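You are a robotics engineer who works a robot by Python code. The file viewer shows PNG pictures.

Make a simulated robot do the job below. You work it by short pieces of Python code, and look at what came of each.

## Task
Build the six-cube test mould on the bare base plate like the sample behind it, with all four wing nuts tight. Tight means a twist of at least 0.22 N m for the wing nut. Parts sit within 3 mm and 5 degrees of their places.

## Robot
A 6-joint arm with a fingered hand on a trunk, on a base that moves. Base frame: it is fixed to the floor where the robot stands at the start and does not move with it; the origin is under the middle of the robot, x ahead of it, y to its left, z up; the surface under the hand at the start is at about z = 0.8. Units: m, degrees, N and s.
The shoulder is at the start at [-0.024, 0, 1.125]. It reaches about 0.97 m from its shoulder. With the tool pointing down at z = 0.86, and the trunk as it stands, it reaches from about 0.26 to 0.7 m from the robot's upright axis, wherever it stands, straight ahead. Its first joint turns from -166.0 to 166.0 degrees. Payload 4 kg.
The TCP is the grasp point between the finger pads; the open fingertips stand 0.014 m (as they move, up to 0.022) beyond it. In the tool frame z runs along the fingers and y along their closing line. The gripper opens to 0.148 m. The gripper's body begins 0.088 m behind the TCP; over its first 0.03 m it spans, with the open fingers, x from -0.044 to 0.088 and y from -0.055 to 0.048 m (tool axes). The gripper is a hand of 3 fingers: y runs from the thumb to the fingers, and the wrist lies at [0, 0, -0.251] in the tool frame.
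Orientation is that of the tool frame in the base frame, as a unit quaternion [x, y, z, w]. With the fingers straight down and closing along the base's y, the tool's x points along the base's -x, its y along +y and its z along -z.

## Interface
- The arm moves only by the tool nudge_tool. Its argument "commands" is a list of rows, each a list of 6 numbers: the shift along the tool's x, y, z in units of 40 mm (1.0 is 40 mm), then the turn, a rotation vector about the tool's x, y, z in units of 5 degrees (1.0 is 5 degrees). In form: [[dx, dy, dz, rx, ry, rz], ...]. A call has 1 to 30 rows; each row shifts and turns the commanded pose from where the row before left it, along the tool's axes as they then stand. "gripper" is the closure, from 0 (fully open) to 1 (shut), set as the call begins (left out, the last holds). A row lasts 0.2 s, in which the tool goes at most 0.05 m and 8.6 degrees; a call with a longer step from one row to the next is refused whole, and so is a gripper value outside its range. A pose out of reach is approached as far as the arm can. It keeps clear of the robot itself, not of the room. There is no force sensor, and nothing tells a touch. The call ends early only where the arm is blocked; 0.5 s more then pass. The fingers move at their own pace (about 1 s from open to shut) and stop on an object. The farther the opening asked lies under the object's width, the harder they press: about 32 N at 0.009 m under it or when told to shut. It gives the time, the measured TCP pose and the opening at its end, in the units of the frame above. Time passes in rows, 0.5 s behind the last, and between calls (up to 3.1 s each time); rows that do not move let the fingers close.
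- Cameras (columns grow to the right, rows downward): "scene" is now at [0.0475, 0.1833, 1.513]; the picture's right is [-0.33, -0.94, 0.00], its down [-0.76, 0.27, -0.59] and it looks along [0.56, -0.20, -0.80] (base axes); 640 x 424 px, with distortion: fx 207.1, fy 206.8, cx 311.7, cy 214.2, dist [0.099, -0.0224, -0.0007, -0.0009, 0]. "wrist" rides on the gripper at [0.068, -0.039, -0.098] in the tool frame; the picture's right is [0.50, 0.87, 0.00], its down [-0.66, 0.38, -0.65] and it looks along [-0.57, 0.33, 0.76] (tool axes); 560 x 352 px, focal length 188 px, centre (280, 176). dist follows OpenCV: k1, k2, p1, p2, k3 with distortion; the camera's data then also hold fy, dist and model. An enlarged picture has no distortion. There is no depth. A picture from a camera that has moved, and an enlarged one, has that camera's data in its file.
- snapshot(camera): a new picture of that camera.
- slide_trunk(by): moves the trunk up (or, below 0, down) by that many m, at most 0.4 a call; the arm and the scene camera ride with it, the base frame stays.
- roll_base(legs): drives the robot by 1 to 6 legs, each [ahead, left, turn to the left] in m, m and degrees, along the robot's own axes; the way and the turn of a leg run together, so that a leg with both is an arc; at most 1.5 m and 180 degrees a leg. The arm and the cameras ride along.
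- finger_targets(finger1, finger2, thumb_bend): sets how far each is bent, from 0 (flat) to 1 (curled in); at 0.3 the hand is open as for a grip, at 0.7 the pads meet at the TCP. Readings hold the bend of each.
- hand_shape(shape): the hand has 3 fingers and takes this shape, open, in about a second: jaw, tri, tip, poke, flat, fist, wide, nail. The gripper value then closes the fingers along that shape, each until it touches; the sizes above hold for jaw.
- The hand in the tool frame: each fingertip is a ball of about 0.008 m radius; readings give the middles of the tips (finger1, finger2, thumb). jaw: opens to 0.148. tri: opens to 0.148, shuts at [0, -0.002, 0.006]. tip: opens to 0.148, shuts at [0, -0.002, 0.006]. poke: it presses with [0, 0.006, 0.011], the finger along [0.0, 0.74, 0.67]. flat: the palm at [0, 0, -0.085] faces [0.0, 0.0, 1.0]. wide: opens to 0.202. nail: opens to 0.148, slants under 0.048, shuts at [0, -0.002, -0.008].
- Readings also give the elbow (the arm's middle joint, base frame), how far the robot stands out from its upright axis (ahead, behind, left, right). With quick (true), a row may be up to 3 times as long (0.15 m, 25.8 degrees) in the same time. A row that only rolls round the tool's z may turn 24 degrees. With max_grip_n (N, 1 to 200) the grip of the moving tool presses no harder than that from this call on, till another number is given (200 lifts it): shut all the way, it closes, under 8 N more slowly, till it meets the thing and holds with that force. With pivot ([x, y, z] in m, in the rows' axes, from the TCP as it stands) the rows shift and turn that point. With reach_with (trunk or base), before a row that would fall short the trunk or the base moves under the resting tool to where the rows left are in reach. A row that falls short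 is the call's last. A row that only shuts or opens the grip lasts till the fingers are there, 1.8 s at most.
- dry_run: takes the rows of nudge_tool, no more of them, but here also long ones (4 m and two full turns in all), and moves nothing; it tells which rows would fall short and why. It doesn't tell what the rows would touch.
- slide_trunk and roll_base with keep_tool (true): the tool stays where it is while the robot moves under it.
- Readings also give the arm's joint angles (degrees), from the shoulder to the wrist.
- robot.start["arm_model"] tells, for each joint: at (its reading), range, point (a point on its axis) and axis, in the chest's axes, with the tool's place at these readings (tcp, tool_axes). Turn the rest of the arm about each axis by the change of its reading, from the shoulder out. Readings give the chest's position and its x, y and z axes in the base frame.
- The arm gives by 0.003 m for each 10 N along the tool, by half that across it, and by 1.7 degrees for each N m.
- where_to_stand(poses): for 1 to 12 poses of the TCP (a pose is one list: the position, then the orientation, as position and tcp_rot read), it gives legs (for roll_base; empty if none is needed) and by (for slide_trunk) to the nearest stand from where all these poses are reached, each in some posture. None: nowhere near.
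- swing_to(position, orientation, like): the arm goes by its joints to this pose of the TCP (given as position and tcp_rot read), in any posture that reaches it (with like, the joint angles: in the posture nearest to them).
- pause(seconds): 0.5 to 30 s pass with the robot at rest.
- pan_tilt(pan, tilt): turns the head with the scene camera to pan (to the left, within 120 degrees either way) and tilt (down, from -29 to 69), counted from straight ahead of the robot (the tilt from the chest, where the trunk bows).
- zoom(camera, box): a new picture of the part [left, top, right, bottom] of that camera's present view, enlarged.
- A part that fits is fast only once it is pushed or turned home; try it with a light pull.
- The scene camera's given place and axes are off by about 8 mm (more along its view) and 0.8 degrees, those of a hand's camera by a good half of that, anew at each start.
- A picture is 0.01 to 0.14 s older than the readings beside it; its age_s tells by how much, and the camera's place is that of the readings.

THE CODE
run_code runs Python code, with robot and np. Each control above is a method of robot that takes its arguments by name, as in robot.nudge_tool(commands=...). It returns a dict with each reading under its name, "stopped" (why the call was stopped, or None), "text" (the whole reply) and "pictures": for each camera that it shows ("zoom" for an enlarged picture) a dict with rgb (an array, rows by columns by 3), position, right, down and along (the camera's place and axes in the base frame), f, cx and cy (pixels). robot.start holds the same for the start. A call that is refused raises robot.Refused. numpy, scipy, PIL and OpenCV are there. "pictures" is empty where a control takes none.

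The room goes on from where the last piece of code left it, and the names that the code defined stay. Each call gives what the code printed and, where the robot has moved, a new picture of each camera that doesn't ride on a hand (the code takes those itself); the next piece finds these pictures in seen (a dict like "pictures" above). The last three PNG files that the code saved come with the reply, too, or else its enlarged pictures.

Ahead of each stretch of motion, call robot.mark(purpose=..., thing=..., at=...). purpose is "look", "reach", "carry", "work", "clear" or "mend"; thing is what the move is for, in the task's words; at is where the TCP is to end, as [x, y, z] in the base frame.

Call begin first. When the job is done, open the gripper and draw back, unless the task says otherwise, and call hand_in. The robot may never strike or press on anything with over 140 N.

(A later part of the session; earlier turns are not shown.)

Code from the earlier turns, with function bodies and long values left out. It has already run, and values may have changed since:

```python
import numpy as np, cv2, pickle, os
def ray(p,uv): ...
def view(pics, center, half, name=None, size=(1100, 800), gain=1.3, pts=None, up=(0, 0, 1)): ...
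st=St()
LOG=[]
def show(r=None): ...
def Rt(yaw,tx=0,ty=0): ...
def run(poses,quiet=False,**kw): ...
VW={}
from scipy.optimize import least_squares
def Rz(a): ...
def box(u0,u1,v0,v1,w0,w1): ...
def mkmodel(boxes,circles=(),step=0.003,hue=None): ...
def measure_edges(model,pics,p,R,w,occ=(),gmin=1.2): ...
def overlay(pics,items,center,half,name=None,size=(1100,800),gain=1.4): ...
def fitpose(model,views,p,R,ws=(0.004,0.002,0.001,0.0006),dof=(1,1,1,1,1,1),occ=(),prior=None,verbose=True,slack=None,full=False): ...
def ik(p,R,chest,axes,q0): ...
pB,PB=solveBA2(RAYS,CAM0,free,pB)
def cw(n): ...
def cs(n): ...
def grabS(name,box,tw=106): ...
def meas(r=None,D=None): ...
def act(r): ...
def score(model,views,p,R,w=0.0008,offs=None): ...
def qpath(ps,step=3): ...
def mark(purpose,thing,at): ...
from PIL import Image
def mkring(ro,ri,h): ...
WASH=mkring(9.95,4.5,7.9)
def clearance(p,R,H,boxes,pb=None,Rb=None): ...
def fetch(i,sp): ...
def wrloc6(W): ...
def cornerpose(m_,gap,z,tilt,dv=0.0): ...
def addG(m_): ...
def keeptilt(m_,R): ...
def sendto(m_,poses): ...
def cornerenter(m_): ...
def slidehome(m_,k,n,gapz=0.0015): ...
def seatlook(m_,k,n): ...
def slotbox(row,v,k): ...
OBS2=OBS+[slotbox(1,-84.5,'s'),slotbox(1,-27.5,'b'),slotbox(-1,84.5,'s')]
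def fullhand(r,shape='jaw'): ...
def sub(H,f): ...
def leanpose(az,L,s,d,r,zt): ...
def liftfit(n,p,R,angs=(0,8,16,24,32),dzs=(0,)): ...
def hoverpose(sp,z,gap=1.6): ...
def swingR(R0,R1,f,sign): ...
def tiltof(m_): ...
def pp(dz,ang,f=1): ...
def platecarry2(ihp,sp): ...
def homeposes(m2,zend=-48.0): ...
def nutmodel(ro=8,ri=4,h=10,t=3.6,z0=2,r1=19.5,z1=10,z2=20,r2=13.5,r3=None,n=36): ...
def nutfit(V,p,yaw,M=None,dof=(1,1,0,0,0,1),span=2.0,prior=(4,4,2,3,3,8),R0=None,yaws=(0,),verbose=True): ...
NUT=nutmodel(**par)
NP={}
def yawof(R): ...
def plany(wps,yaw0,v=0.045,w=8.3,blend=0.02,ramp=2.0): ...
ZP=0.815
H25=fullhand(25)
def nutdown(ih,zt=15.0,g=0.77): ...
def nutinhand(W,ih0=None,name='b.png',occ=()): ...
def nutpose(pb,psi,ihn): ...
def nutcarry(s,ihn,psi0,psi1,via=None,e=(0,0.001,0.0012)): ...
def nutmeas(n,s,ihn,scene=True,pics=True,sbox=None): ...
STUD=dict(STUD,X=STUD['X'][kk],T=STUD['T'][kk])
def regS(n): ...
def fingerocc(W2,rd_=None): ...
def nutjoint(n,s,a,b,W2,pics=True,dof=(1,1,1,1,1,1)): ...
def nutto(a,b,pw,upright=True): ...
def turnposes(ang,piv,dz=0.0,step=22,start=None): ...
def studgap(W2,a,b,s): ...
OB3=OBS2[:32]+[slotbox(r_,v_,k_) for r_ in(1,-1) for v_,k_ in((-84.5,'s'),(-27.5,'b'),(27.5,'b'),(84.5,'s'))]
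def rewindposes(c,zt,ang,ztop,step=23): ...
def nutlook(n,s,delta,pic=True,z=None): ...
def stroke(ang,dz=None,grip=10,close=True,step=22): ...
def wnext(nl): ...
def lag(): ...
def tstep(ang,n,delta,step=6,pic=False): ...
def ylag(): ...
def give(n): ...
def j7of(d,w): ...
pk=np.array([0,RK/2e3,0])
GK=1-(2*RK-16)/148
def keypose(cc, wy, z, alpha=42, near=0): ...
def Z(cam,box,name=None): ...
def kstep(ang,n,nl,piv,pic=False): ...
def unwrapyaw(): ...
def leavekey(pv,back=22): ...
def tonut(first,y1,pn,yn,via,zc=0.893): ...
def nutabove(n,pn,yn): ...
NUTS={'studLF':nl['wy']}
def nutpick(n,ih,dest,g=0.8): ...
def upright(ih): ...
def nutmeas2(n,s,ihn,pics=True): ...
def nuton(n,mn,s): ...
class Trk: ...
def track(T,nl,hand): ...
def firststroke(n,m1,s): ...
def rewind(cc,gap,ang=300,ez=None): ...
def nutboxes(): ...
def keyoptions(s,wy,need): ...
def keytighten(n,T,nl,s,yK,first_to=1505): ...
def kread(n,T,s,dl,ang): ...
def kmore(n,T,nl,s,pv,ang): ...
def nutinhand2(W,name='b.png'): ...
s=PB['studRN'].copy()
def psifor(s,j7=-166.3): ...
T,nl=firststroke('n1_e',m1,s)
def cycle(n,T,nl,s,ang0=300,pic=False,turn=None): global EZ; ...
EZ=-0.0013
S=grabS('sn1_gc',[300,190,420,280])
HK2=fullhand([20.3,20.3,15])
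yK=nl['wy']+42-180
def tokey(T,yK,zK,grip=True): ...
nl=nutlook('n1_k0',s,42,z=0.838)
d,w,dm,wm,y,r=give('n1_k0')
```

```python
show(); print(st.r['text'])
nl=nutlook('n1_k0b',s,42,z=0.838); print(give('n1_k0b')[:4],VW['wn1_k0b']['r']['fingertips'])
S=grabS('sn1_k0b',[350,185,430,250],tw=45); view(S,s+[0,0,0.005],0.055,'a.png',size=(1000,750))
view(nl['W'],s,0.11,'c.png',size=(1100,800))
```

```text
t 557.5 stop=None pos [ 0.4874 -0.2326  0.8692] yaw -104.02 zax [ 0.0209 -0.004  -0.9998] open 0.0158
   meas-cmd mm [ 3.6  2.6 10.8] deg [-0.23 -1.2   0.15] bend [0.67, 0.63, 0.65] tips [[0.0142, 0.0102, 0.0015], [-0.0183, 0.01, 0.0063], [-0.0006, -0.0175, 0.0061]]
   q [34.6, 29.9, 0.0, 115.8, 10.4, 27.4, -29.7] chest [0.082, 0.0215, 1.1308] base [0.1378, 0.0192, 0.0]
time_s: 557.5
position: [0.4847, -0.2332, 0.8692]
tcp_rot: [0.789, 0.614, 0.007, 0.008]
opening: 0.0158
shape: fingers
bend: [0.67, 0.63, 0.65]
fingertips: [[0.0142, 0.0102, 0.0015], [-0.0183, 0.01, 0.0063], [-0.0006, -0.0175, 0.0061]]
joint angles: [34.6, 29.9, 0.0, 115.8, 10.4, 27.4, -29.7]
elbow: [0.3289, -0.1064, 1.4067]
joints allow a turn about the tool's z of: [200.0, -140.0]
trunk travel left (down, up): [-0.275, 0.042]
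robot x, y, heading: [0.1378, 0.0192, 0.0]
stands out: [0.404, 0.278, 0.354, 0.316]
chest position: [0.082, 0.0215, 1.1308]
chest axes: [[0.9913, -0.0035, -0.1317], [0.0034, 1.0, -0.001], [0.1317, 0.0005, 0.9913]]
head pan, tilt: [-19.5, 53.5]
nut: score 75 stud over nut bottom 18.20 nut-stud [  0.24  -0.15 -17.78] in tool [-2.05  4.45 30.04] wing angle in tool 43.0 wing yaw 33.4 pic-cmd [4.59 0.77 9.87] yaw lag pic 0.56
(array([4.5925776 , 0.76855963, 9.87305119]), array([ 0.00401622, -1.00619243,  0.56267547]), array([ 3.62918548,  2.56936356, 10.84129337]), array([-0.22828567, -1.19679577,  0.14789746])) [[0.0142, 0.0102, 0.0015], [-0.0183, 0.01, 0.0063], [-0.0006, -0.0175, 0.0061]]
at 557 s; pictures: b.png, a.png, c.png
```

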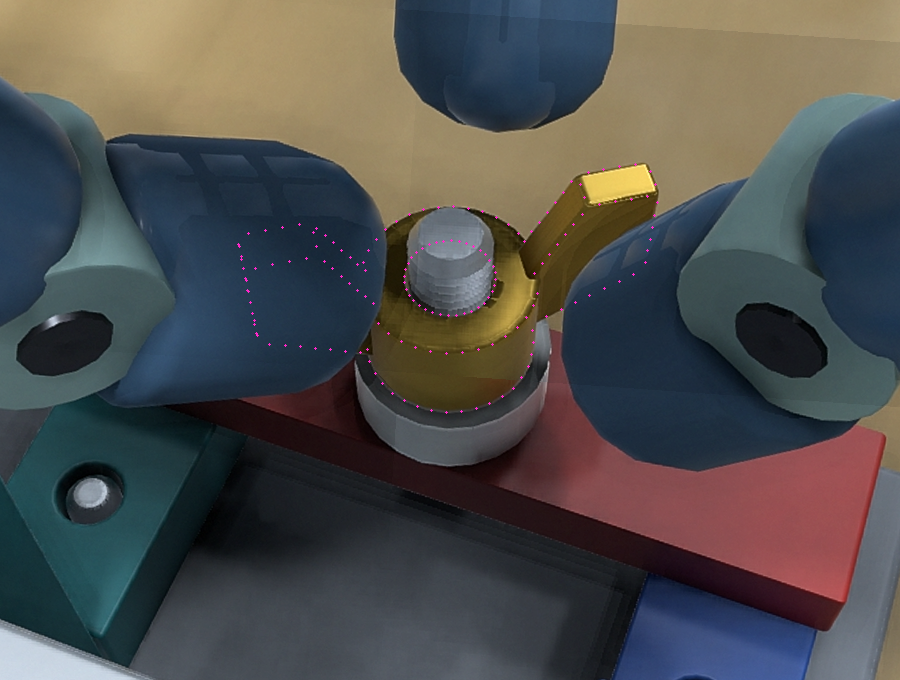

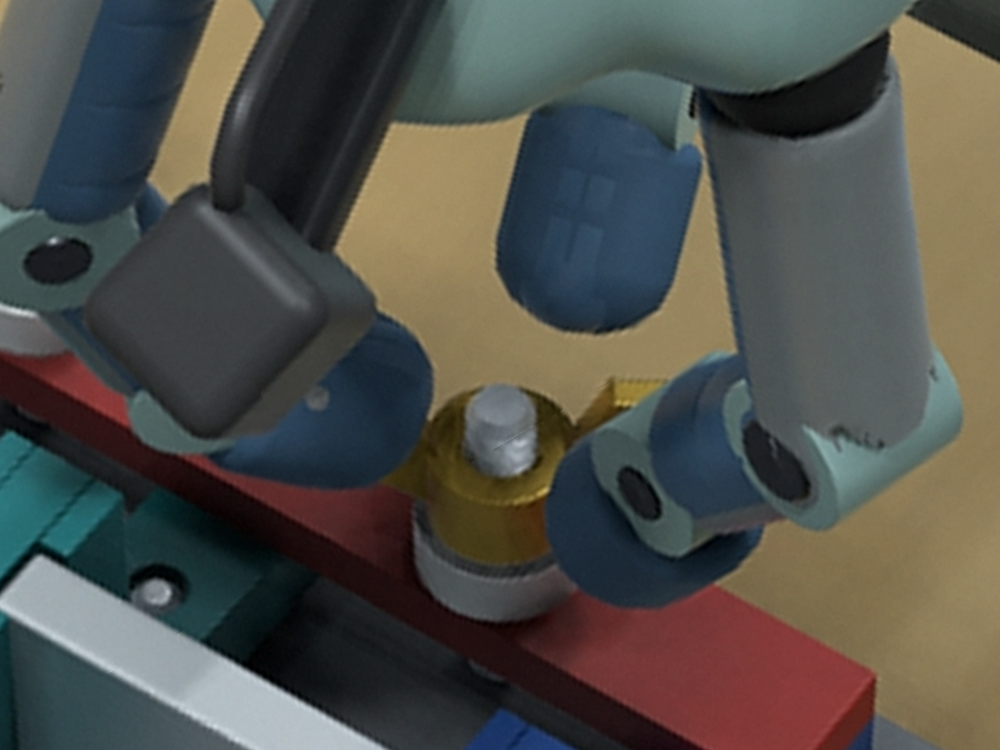

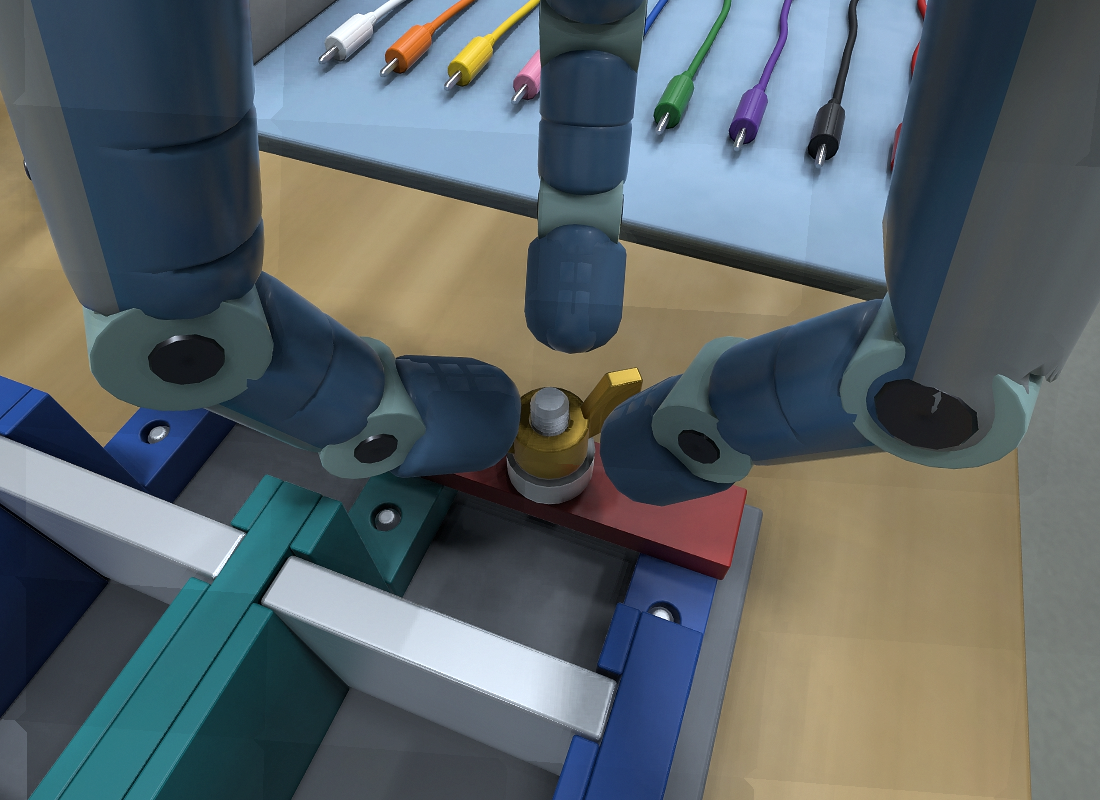

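```python
mark('mend','wing nut',st.cp)
p0=st.cp.copy(); c=p0+st.cR.apply(pk); y0=unwrapyaw()
run([(c-Rt(y0+a_).apply(pk)+[0,0,dz],Rt(y0+a_)) for a_,dz in((0,0.007),(3,0.014),(8,0.017))])
nl=nutlook('n1_k0c',s,50,z=0.838); print(give('n1_k0c')[:4])
```

```text
t 558.6 stop=None pos [ 0.4835 -0.2333  0.8742] yaw -96.29 zax [-0.0028  0.0002 -1.    ] open 0.0178
   meas-cmd mm [-0.   3.2 -1.2] deg [ 0.01  0.16 -0.12] bend [0.63, 0.63, 0.65] tips [[0.0183, 0.0095, 0.0065], [-0.0183, 0.01, 0.0063], [-0.0006, -0.0175, 0.0061]]
   q [34.7, 29.0, 0.0, 115.7, 8.7, 29.4, -35.9] chest [0.0827, 0.0197, 1.1296] base [0.1377, 0.0192, 0.0]
nut: score 72 stud over nut bottom 18.14 nut-stud [ -0.    -0.09 -17.39] in tool [-1.81  9.19 36.15] wing angle in tool 50.5 wing yaw 33.5 pic-cmd [ 0.24  1.77 -0.49] yaw lag pic 0.20
(array([ 0.23588196,  1.76636996, -0.48699155]), array([0.23412618, 0.33962903, 0.20500799]), array([-0.02204812,  3.22905795, -1.15870663]), array([ 0.00843934,  0.16183112, -0.11772847]))
at 559 s; pictures: scene, b.png
```

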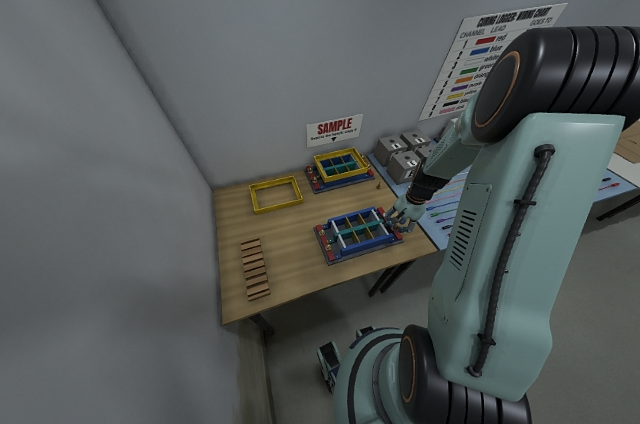

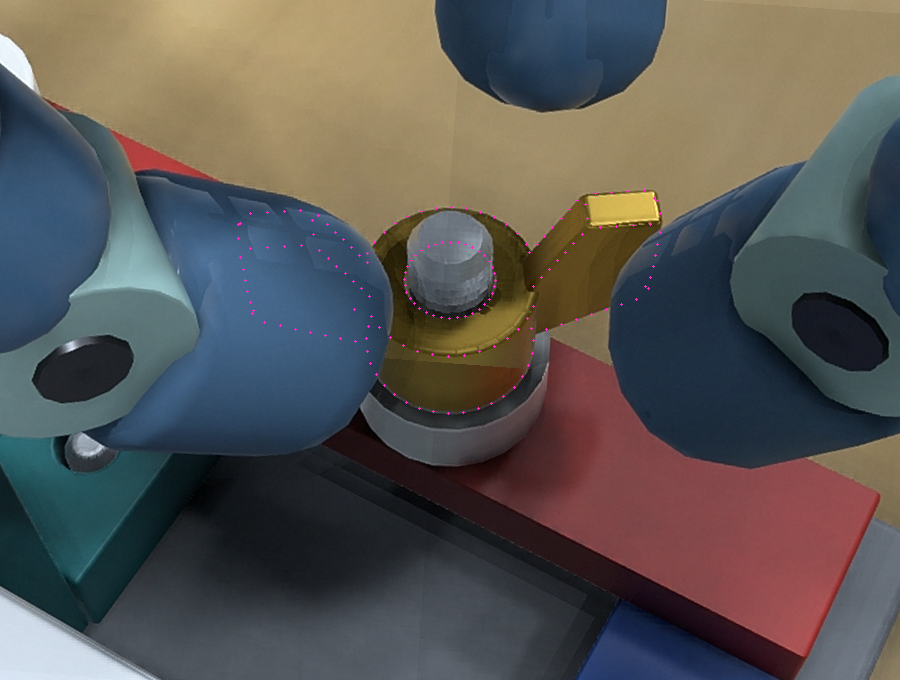

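```python
mark('reach','wing nut',st.cp-[0,0,0.017])
p0=st.cp.copy(); lat=st.cR.apply([-0.0013,-0.0008,0])
run([(p0+lat+[0,0,-z],st.cR) for z in(0.003,0.009,0.0145,0.017)],quiet=True)
nl=nutlook('n1_k0d',s,50,z=0.838); d,w,dm,wm,y,r=give('n1_k0d'); T.lag0=(w[2]+wm[2])/2; print('free lag',w[2],wm[2],d)
if abs(nl['ih'][0][2]-0.019)<0.002:
    pv=np.r_[(nl['ih'][0][:2]*0.75+pk[:2]*0.25),0]; ang=nl['delta']-14
    mark('work','wing nut',st.cp); run(turnposes(ang,pv,0,step=12),quiet=True,quick=True); nl=kread('n1_k1',T,s,16,5)
```

```text
nut: score 93 stud over nut bottom 18.01 nut-stud [  0.35  -0.16 -17.77] in tool [-0.12  9.99 18.82] wing angle in tool 49.9 wing yaw 34.3 pic-cmd [ 0.41  1.32 -1.22] yaw lag pic 0.36
free lag 0.3590088936286568 -0.11772846788144666 [ 0.41127268  1.3228222  -1.21581062]
nut: score 70 stud over nut bottom 17.85 nut-stud [  0.09   0.09 -18.33] in tool [-0.68 10.38 19.43] wing angle in tool 16.0 wing yaw 32.5 pic-cmd [ 0.16  2.32 -1.18] yaw lag pic 0.44
   turned 1, total 1437, depth expected 17.99 j7 -0.2
   give 0.29 deg -> 0.17 N m pic [ 0.2  2.3 -1.2] [0.1  0.12 0.44] read [0.01 0.26 0.38] tips [[19.3, 7.9], [-18.6, 12.8]]
at 561 s; pictures: scene, b.png
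```

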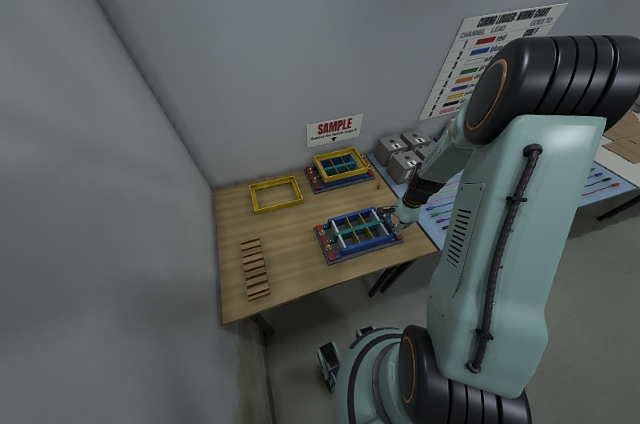

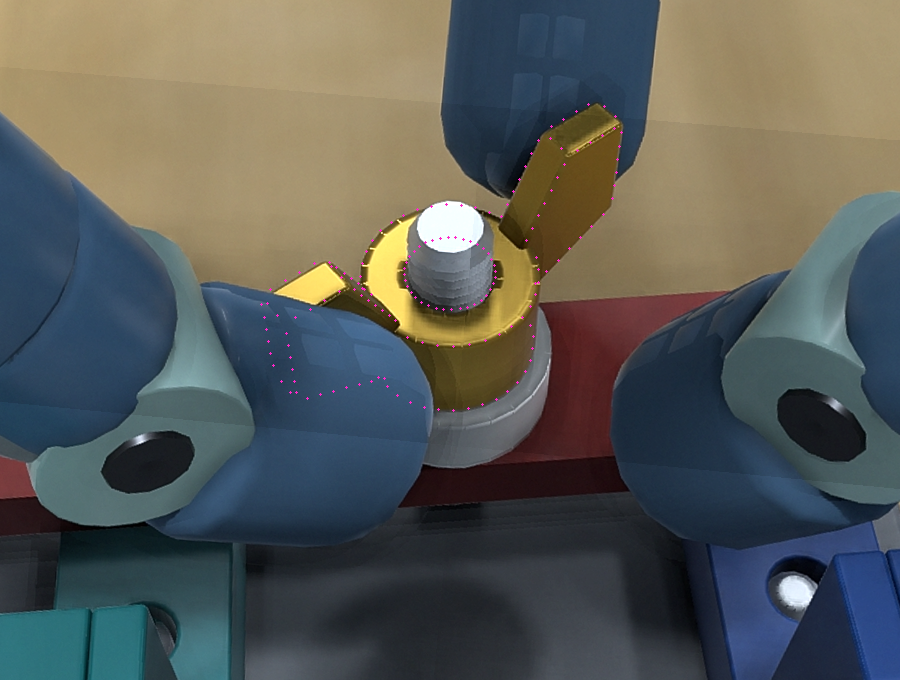

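```python
for j in range(3):
    nl=kmore('n1_k%d'%(j+2),T,nl,s,pv,12)
    if nl['lag']-T.lag0>0.72 or nl['delta']<9: break
```

```text
nut: score 79 stud over nut bottom 17.78 nut-stud [  0.01   0.34 -17.75] in tool [-0.55  9.69 19.04] wing angle in tool 4.6 wing yaw 32.0 pic-cmd [ 0.53  1.98 -1.02] yaw lag pic 0.60
   turned 0, total 1438, depth expected 17.99 j7 12.3
   give 0.53 deg -> 0.31 N m pic [ 0.5  2.  -1. ] [-0.13  0.23  0.6 ] read [-0.07  0.22  0.69] tips [[20.3, 4.2], [-18.9, 14.2]]
at 562 s; pictures: scene, b.png
```

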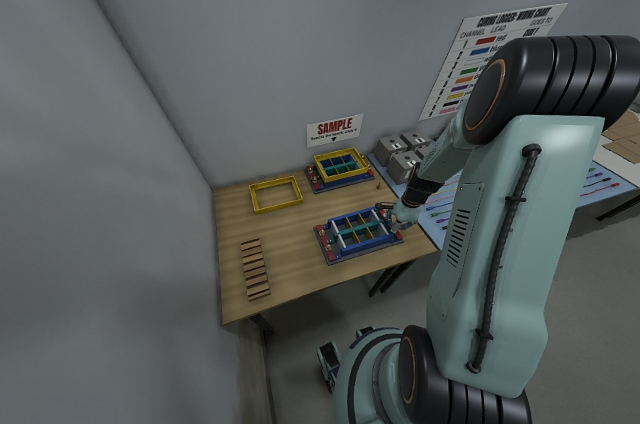

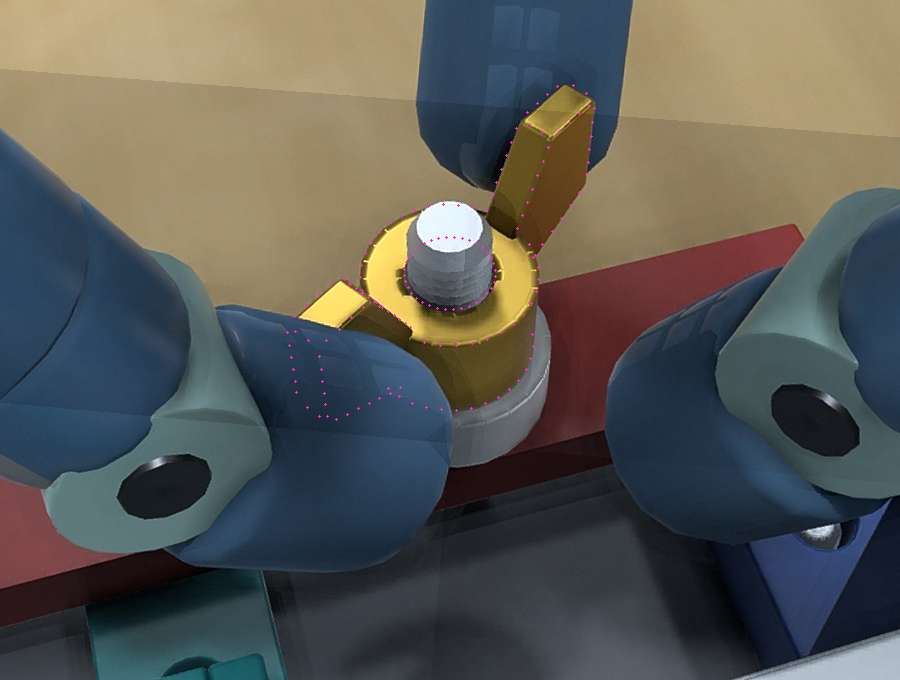

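```python
RK2=18.0; pk2=np.array([0,RK2/2e3,0]); y0=unwrapyaw(); c=st.cp+st.cR.apply(nl['ih'][0]*[1,1,0]); c[:2]=0.5*(c[:2]+(st.cp+st.cR.apply(pv))[:2])
mark('work','wing nut',st.cp)
run([(c-Rt(y0+a_).apply(pv+(pk2-pv)*f),Rt(y0+a_)) for a_,f in((10,0.2),(22,0.6),(28,1))],quick=True,quiet=True,gripper=1-(2*RK2-16)/148,max_grip_n=40)
nl=nutlook('n1_m0',s,32,z=0.838); d,w,dm,wm,y,r=give('n1_m0'); print('free lag',w[2],wm[2],d,r['fingertips']); T.lag0=0.5*(T.lag0+(w[2]+wm[2])/2)
pv=np.r_[(nl['ih'][0][:2]*0.6+pk2[:2]*0.4),0]
run(turnposes(nl['delta']-13,pv,0,step=8),quiet=True); nl=kread('n1_m1',T,s,14,3)
```

```text
nut: score 82 stud over nut bottom 18.01 nut-stud [  0.24  -0.06 -18.53] in tool [ 0.6   9.49 19.13] wing angle in tool 32.1 wing yaw 32.3 pic-cmd [-0.12  1.18 -1.66] yaw lag pic 0.41
free lag 0.4120930357203779 0.22900861344776002 [-0.11954089  1.18141487 -1.66235455] [[0.016, 0.0092, 0.0063], [-0.0154, 0.0086, 0.0067], [0.0002, -0.0185, 0.0058]]
nut: score 74 stud over nut bottom 18.03 nut-stud [  0.15   0.14 -18.5 ] in tool [-0.02  9.54 19.25] wing angle in tool 13.9 wing yaw 31.6 pic-cmd [ 0.08  2.04 -1.57] yaw lag pic 0.58
   turned 0, total 1438, depth expected 17.99 j7 3.7
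   give 0.30 deg -> 0.18 N m pic [ 0.1  2.  -1.6] [-0.24  0.21  0.58] read [-0.37  0.59  0.46] tips [[17.1, 3.3], [-17.2, 12.7]]
at 564 s; pictures: scene, b.png
```

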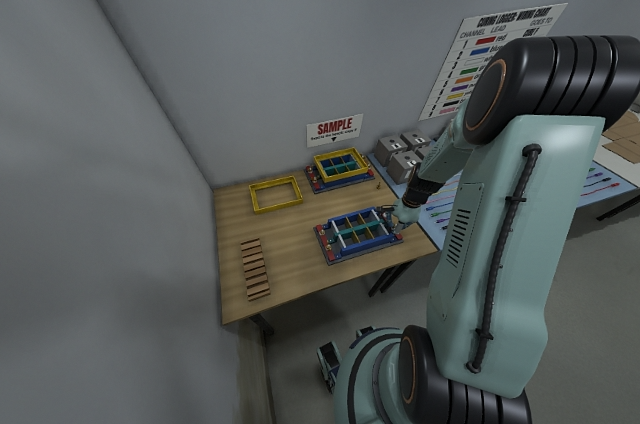

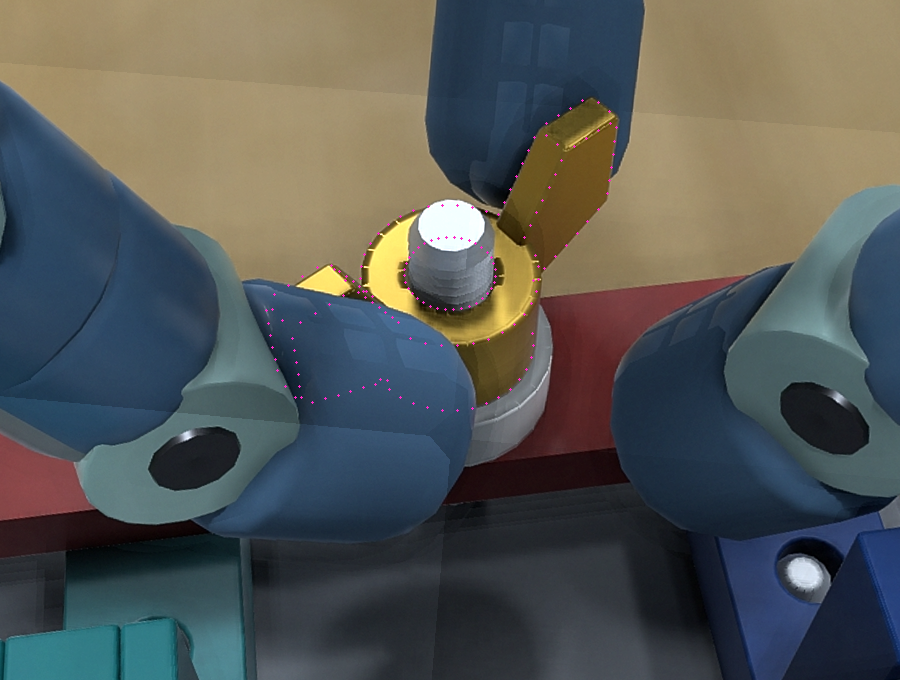

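```python
T.lag0=0.28
for j in range(3):
    nl=kmore('n1_m%d'%(j+2),T,nl,s,pv,8)
    f1=np.array(st.r['fingertips'][0][:2])-nl['ih'][0][:2]
    if nl['lag']-T.lag0>0.75 or nl['delta']<1 or np.hypot(*f1)>0.0205: break
```

```text
nut: score 66 stud over nut bottom 17.62 nut-stud [ -0.3   -0.18 -18.4 ] in tool [-0.62  9.32 19.4 ] wing angle in tool 5.4 wing yaw 32.3 pic-cmd [ 0.26  1.83 -1.31] yaw lag pic 0.84
   turned -1, total 1437, depth expected 17.99 j7 11.0
   give 0.56 deg -> 0.33 N m pic [ 0.3  1.8 -1.3] [-0.12  0.22  0.84] read [-0.18  0.18  0.84] tips [[17.8, 1.4], [-17.0, 14.7]]
nut: score 72 stud over nut bottom 17.87 nut-stud [ -0.08   0.3  -18.11] in tool [-0.36  9.49 19.33] wing angle in tool -2.1 wing yaw 32.0 pic-cmd [ 0.23  2.31 -1.13] yaw lag pic 0.99
   turned 0, total 1438, depth expected 17.99 j7 19.6
   give 0.75 deg -> 0.44 N m pic [ 0.2  2.3 -1.1] [-0.36  0.26  0.99] read [-0.42  0.25  1.08] tips [[18.0, -0.5], [-16.1, 17.0]]
at 566 s; pictures: scene, b.png
```

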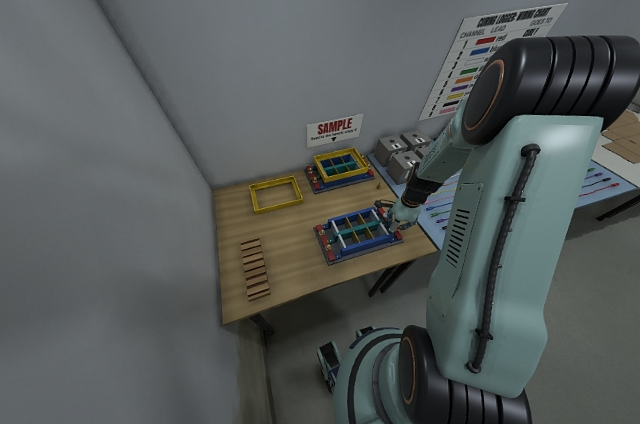

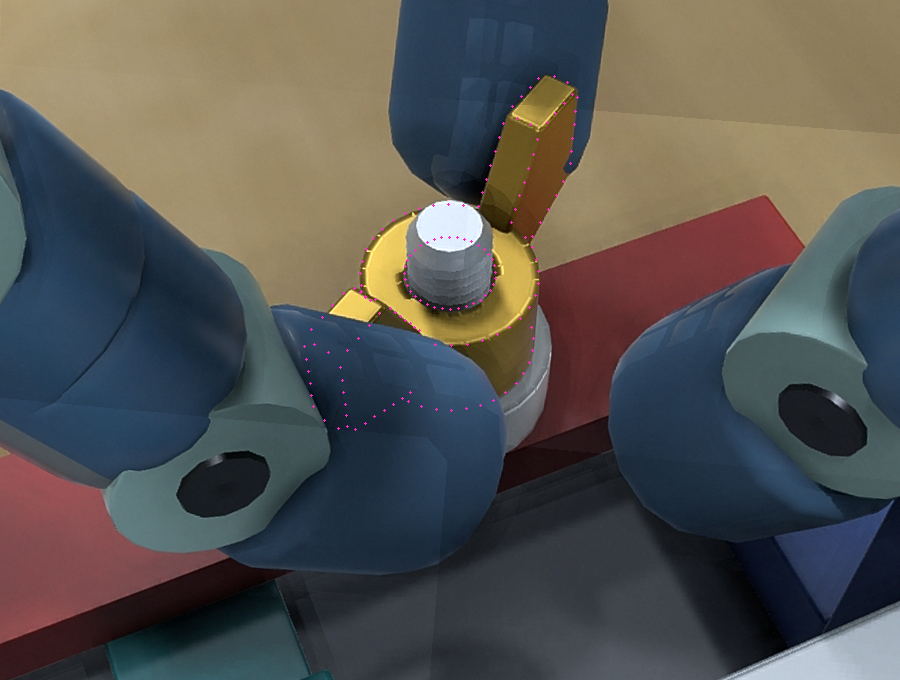

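```python
print(WASH['X'][:,2].max(),np.hypot(*WASH['X'][0,:2]))
STOP=dict(STUD,X=STUD['X'][STUD['X'][:,2]>-0.001],T=STUD['T'][STUD['X'][:,2]>-0.001],boxes=[])
_regc={}
def regstud(n,s):
    if n in _regc: return _regc[n]
    W2=wrloc6(cw('w'+n)); res=[]
    for d in((0,0),(0.5,0),(-0.5,0),(0,0.5),(0,-0.5)):
        p_,_=fitpose(STOP,[W2],s+np.r_[d,0]/1e3,Rz(0),ws=(0.0008,0.0005,0.0004),dof=(1,1,0,0,0,0),prior=(1,1,1,1,1,1),verbose=False); res.append((score(STOP,[W2],p_,Rz(0)),p_))
    p_=max(res,key=lambda x:x[0])[1]; _regc[n]=[dict(q,position=q['position']-(p_-s)) for q in W2]; return _regc[n]
def ringmodel(r,n=72):
    A_=np.radians(np.arange(n)*360/n); return {'X':np.c_[r*np.cos(A_),r*np.sin(A_),0*A_]/1e3,'T':np.c_[-np.sin(A_),np.cos(A_),0*A_],'boxes':[],'hue':None}
ims=[]
for k_,ns in(('studLF',['n3_j','n3_n','n3_v','n3_x1','n3_z0']),('studLN',['n2_f0a','n2_f2a','n2_k0','n2_k1','n2_k3']),('studRN',['n1_f0a','n1_f2a','n1_ga','n1_k0d','n1_m0'])):
    row=[view(regstud(n,PB[k_]),PB[k_]-[0,0,0.016],0.014,size=(330,400),gain=1.2)['rgb'] for n in ns]; ims.append(np.hstack(row))
Image.fromarray(np.vstack(ims)).save('a.png')
```

```text
0.0079 0.009949999999999999
at 566 s; pictures: a.png
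```

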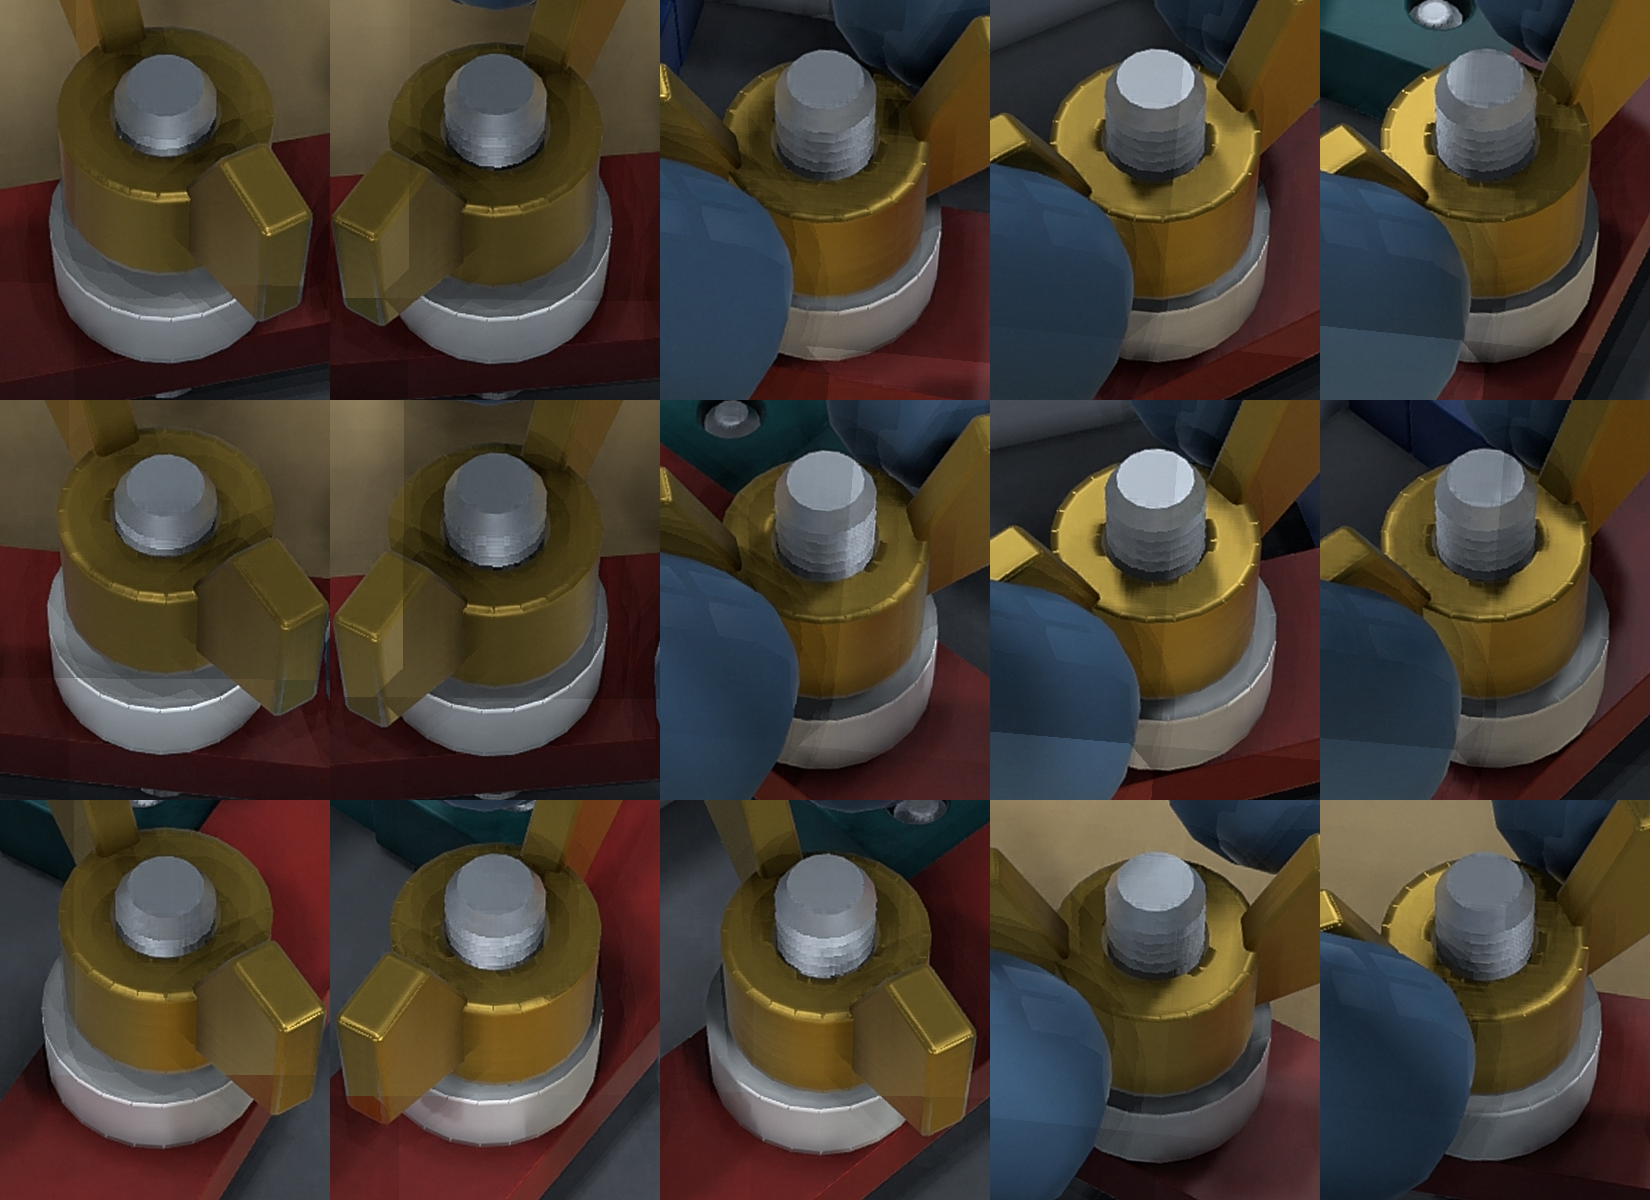

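```python
RING=ringmodel(9.95)
def washz(k_,ns):
    s_=PB[k_]; p=np.r_[s_[:2],0.838]; nb=mkring(8.4,4,11)['boxes']
    for w in(0.0009,0.0006,0.0004,0.0004):
        rows=[]
        for n in ns:
            W2=regstud(n,s_); occ=fingerocc(W2,VW['w'+n]['r'])+[(nb,np.r_[s_[:2],0.838],Rz(0))]
            i_,nn,Y,sg=measure_edges(RING,W2,p,Rz(0),w,occ); C=W2[0]['position']; near=(RING['X'][i_][:,:2]@((C-p)[:2]/np.linalg.norm((C-p)[:2])))>0.001
            rows.append((i_[near],nn[near],Y[near]))
        f=lambda x:np.concatenate([((p+x[:3]/1e3+RING['X'][i_]*(1+x[3]/9.95)-Y)*nn).sum(1)*1e3/0.1 for i_,nn,Y in rows]+[[x[3]/0.05]])
        o=least_squares(f,np.zeros(4),loss='cauchy'); p=p+o.x[:3]/1e3
    sd=np.sqrt(np.diag(np.linalg.inv(o.jac.T@o.jac))); print(k_,'washer top: dx,dy,depth',np.round((p-s_)*1e3,2),'dr',round(o.x[3],2),'sd',np.round(sd,2),'n',len(o.fun),'med',round(np.median(np.abs(o.fun))*0.1,3))
def nutz(k_,n,wy):
    s_=PB[k_]; W2=regstud(n,s_); occ=fingerocc(W2,VW['w'+n]['r'])
    a,b=fitpose(NUT,[W2],np.r_[s_[:2],0.838],Rz(wy),ws=(0.001,0.0006,0.0004,0.0003),dof=(0,0,1,0,0,1),prior=(1,1,2,1,1,5),occ=occ,verbose=False)
    a2,b2=fitpose(NUT,[W2],a,b,ws=(0.0006,0.0004,0.0003),dof=(0,0,1,1,1,1),prior=(1,1,2,3,3,5),occ=occ,verbose=False)
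    return round((s_[2]-a[2])*1e3,2),np.round(np.degrees(b2.apply([0,0,1])[:2]),1).tolist()
washz('studLF',['n3_q','n3_r','n3_s1','n3_s2','n3_t0','n3_t1','n3_u0','n3_u1','n3_v','n3_x0','n3_y0','n3_z0'])
washz('studLN',['n2_ga','n2_gb','n2_k0','n2_k1','n2_k2','n2_k3'])
washz('studRN',['n1_gc','n1_gd','n1_k0','n1_k0c','n1_k0d','n1_k1','n1_m0','n1_m3'])
print('LF',[nutz('studLF',n,w) for n,w in(('n3_p',112.4),('n3_v',22.3),('n3_w1',21.5),('n3_x1',4.5),('n3_y1',163.2),('n3_z0',154.8))])
print('LN',[nutz('studLN',n,w) for n,w in(('n2_ga',108.5),('n2_k0',52.3),('n2_k1',24),('n2_k2',5.9),('n2_k3',174.2))])
print('RN',[nutz('studRN',n,w) for n,w in(('n1_ga',76.7),('n1_gc',32.1),('n1_k0c',33),('n1_k0d',33),('n1_k1',32.5),('n1_m0',32.3),('n1_m3',32))])
```

```text
studLF washer top: dx,dy,depth [  0.04  -0.24 -18.07] dr 0.04 sd [0.02 0.02 0.09 0.04] n 202 med 0.025
studLN washer top: dx,dy,depth [ -0.14   0.71 -18.08] dr 0.07 sd [0.02 0.02 0.08 0.04] n 127 med 0.038
studRN washer top: dx,dy,depth [ -0.25   0.3  -17.85] dr -0.05 sd [0.02 0.03 0.1  0.04] n 169 med 0.054
LF [(np.float64(17.18), [-0.2, -0.2]), (np.float64(18.13), [0.4, 0.6]), (np.float64(18.06), [0.4, -0.4]), (np.float64(18.0), [0.5, -1.0]), (np.float64(18.47), [0.7, 0.7]), (np.float64(18.47), [-1.5, 0.1])]
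LN [(np.float64(17.6), [-0.5, -0.1]), (np.float64(18.07), [0.0, -0.3]), (np.float64(18.07), [-0.1, -0.8]), (np.float64(18.11), [-0.5, -0.6]), (np.float64(18.08), [-0.9, -0.5])]
RN [(np.float64(17.18), [-0.0, 0.2]), (np.float64(18.03), [-0.9, 0.1]), (np.float64(18.22), [0.5, -1.4]), (np.float64(18.05), [0.3, -0.2]), (np.float64(17.82), [0.1, -1.0]), (np.float64(17.91), [0.9, -0.2]), (np.float64(18.02), [0.3, 0.3])]
at 566 s; pictures: none, as the robot has not moved
```

```python
mark('clear','wing nut',st.cp+[0,0,0.02])
run(turnposes(-17,pv,0,step=8),quiet=True); nl=kread('n1_m5',T,s,15,0)
```

```text
nut: score 68 stud over nut bottom 18.05 nut-stud [  0.17   0.1  -18.59] in tool [ 0.04  8.96 19.29] wing angle in tool 15.6 wing yaw 31.5 pic-cmd [ 0.38  1.46 -1.62] yaw lag pic 1.20
   turned 1, total 1438, depth expected 17.99 j7 1.7
   give 0.92 deg -> 0.54 N m pic [ 0.4  1.5 -1.6] [-0.15  0.1   1.2 ] read [-0.35  0.23  1.2 ] tips [[18.3, 4.5], [-17.5, 10.7]]
at 567 s; pictures: scene, b.png
```

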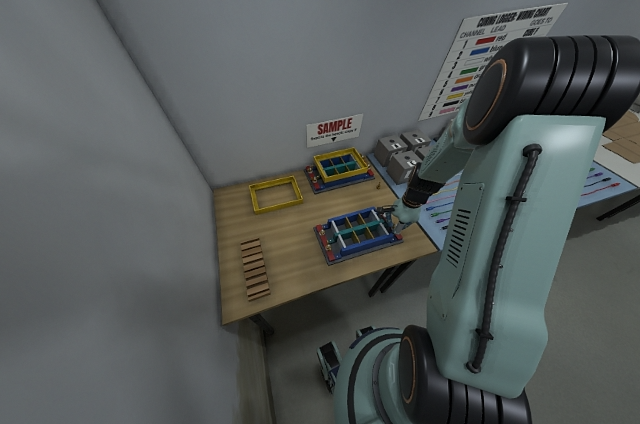

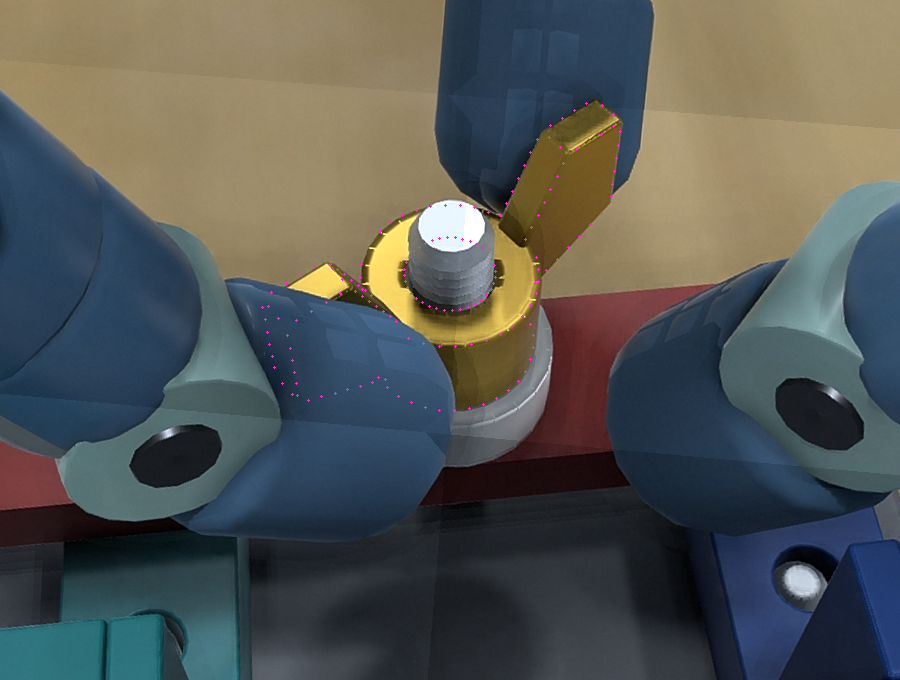

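```python
mark('work','wing nut',st.cp)
act(robot.pause(seconds=2)); nl=kread('n1_m6',T,s,16,0)
```

```text
t 569.4 stop=None pos [ 0.4857 -0.2309  0.8577] yaw -132.77 zax [-0.0039 -0.0061 -1.    ] open 0.0203
   meas-cmd mm [-0.   1.6 -0.7] deg [-0.35  0.23  1.31] bend [0.65, 0.64, 0.65] tips [[0.0183, 0.0045, 0.0061], [-0.0172, 0.0102, 0.0063], [0.0002, -0.0185, 0.0058]]
   q [33.9, 31.2, 0.0, 115.7, 8.6, 26.9, 1.5] chest [0.083, 0.0194, 1.1296] base [0.1378, 0.0192, 0.0]
nut: score 73 stud over nut bottom 17.97 nut-stud [  0.19   0.17 -18.31] in tool [ 0.05  8.31 18.94] wing angle in tool 15.8 wing yaw 31.5 pic-cmd [ 0.84  1.08 -1.69] yaw lag pic 1.36
   turned -0, total 1438, depth expected 17.99 j7 1.5
   give 1.05 deg -> 0.62 N m pic [ 0.8  1.1 -1.7] [-0.2   0.07  1.36] read [-0.35  0.23  1.31] tips [[18.3, 4.5], [-17.2, 10.2]]
at 569 s; pictures: scene, b.png
```

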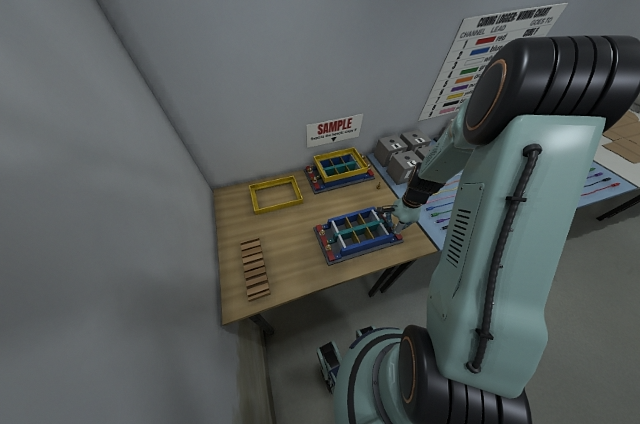

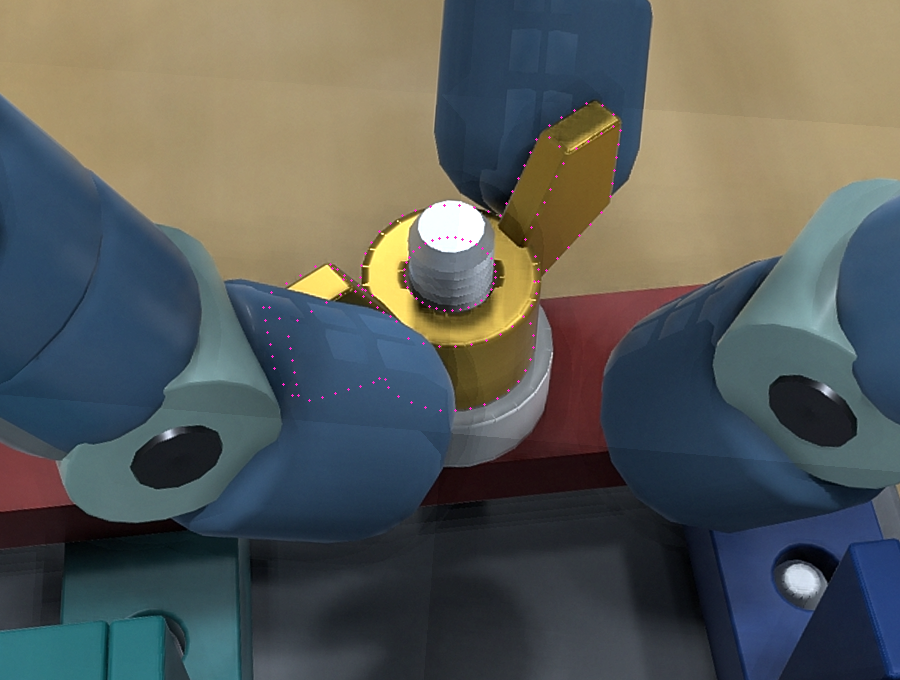

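```python
for p,R,r in LOG[-75:]:
    pm,Rm=meas(r); l=(yawof(Rm)-yawof(R)+180)%360-180
    if abs(l)>0.45 or prevbig: print(r['time_s'] if 'time_s' in r else '',round(l,2),end=' | ')
    prevbig=abs(l)>0.45
```

```text
Traceback (most recent call last):
  File "code288", line 3, in <module>
    if abs(l)>0.45 or prevbig: print(r['time_s'] if 'time_s' in r else '',round(l,2),end=' | ')
                      ^^^^^^^
NameError: name 'prevbig' is not defined
at 569 s; pictures: none, as the robot has not moved
```

```python
S=cs('samp2'); v=view(S,np.array([0.868,-0.04,0.85]),0.075,size=(1200,850)); C=v['position']; P_=[]
for uv in([472,228],[641,566]):
    d=ray(v,np.array(uv,float)); P_.append(C+d*(0.856-C[2])/d[2])
print(np.round(P_,4),np.linalg.norm(P_[0]-P_[1])); SY=np.degrees(np.arctan2(*(P_[0]-P_[1])[1::-1])); pS=(P_[0]+P_[1])/2-Rz(SY).apply([0,0.1358,0.046]); print(pS,SY)
FR=[box(-76,76,-104,104,42,72)]; SOB=OB3+FR+[box(u-19,u+19,v_-19,v_+19,20,49) for u in(-33,33) for v_ in(-135.8,135.8)]
pn=NP['n4'][0]; yn=NP['n4'][1]
for y in(yn,yn+180,yn+60,yn-60): print(round(y),[clearance(np.r_[pn[:2],z],Rt(y),fullhand(25),SOB,pS,Rz(SY)) for z in(0.815,0.83,0.85)])
Q,t=st.D
for z in(0.815,0.87):
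    print(np.round(ik(Q.inv().apply(np.r_[pn[:2],z]-t),Q.inv()*Rt(yn),np.array(st.r['chest position']),st.r['chest axes'],[28,60,0,50,5,55,-80])[0],1))
S=grabS('samp3',[295,140,400,205],tw=53); overlay(S,[(mkmodel([box(-85,85,-151,151,-10,0)]+FR),pS,Rz(SY)),(NUT,pn,Rz(yn))],np.array([0.8,-0.22,0.83]),0.19,'a.png',size=(1200,850))
```

```text
[[ 0.9021 -0.0349  0.856 ]
 [ 0.8366 -0.034   0.856 ]] 0.06554669582925793
[ 0.86742929 -0.17025336  0.81      ] -0.7997191437172684
-34 [(np.float64(9.7), ((1, 1), 31)), (np.float64(18.9), ((1, 1), 31)), (np.float64(28.4), ((1, 0), 31))]
146 [(np.float64(22.3), ((2, 1), 40)), (np.float64(22.3), ((2, 1), 40)), (np.float64(23.4), ((2, 1), 40))]
26 [(np.float64(22.3), ((1, 1), 40)), (np.float64(22.3), ((1, 1), 40)), (np.float64(23.4), ((1, 1), 40))]
-94 [(np.float64(22.3), ((0, 1), 40)), (np.float64(22.3), ((0, 1), 40)), (np.float64(23.4), ((0, 1), 40))]
[ 28.2  67.5   0.   43.1   4.   62.7 -85.4]
[ 28.5  62.3   0.   44.6   3.9  66.4 -85.4]
at 569 s; pictures: a.png
```

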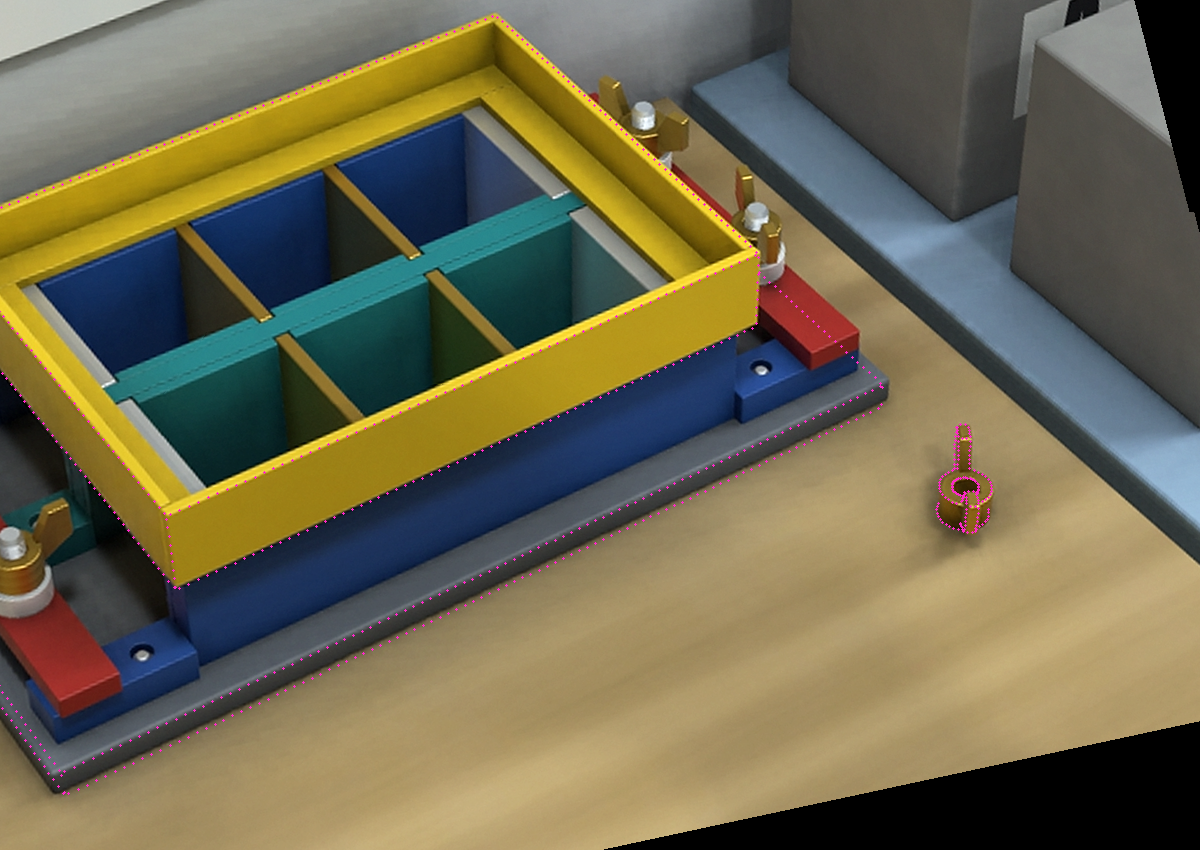

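```python
prevbig=False
for p,R,r in LOG[-75:]:
    pm,Rm=meas(r); l=(yawof(Rm)-yawof(R)+180)%360-180
    if abs(l)>0.45 or prevbig: print(r.get('time_s',''),round(l,2),end=' | ')
    prevbig=abs(l)>0.45
print()
v=view(S,np.array([0.8,-0.22,0.83]),0.19,size=(1200,850)); C=v['position']
for uv,z in(([1199,562],0.8),([900,298],0.8),([1199,535],0.812),([1012,268],0.812),([1199,428],0.812),([1037,42],0.9)):
    d=ray(v,np.array(uv,float)); print(uv,np.round(C+d*(z-C[2])/d[2],3))
```

```text
407.7 -0.54 | 412.2 -0.09 | 416.6 -0.79 | 420.9 -0.22 | 436.4 0.48 | 437.1 0.05 | 439.0 0.51 | 439.9 0.68 | 441.3 -0.33 | 446.0 -0.48 | 446.9 -0.23 | 498.0 0.79 | 498.9 1.08 | 500.2 0.08 | 552.3 1.57 | 553.7 -0.2 | 562.1 0.69 | 563.2 0.23 | 564.5 0.46 | 565.2 0.84 | 566.1 1.07 | 567.4 1.2 | 569.4 1.31 | 
[1199, 562] [ 0.667 -0.358  0.8  ]
[900, 298] [ 0.82 -0.36  0.8 ]
[1199, 535] [ 0.667 -0.356  0.812]
[1012, 268] [ 0.8   -0.392  0.812]
[1199, 428] [ 0.704 -0.39   0.812]
[1037, 42] [ 0.808 -0.399  0.9  ]
at 569 s; pictures: none, as the robot has not moved
```

```python
NUTS['studRN']=nl['wy']
first,y1=leavekey(pv,back=26); pn=NP['n4'][0]+[-0.0005,-0.0003,0]; yn=NP['n4'][1]; print(y1,yn)
ps=tonut(first,y1,pn,yn,[[0.52,-0.245,0.888],[0.61,-0.275,0.886]]); q=qpath(ps,1); print(np.round(q[-1],1),len(ps))
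ob=OB3+nutboxes()+OBS2[32:36]; cl=[clearance(p,R,H25,ob)[0] for p,R in ps[4:]]; print(cl)
assert q[:,-1].max()<0.5 and min(cl)>5
mark('clear','wing nut',first[-1][0]); run(ps[:4],quiet=True)
mark('reach','wing nut',np.r_[pn[:2],ZP]); run(ps[4:],gripper=0.77)
ih=nutabove('n4_a',pn,yn)
```

```text
-105.08024904930073 -34.4525037602385
[ 28.4  64.7   0.   44.3   4.   64.3 -85.4   0. ] 15
[np.float64(10.9), np.float64(16.1), np.float64(18.4), np.float64(27.7), np.float64(43.2), np.float64(49.9), np.float64(66.0), np.float64(86.3), np.float64(107.4), np.float64(103.7), np.float64(101.5)]
Traceback (most recent call last):
  File "code291", line 6, in <module>
    mark('clear','wing nut',first[-1][0]); run(ps[:4],quiet=True)
                                           ~~~^^^^^^^^^^^^^^^^^^^
  File "code9", line 54, in run
    r=robot.nudge_tool(commands=torows(ch),**kw)
Refused: row 3 steps farther than a row can; nothing moved
at 569 s; pictures: scene
```

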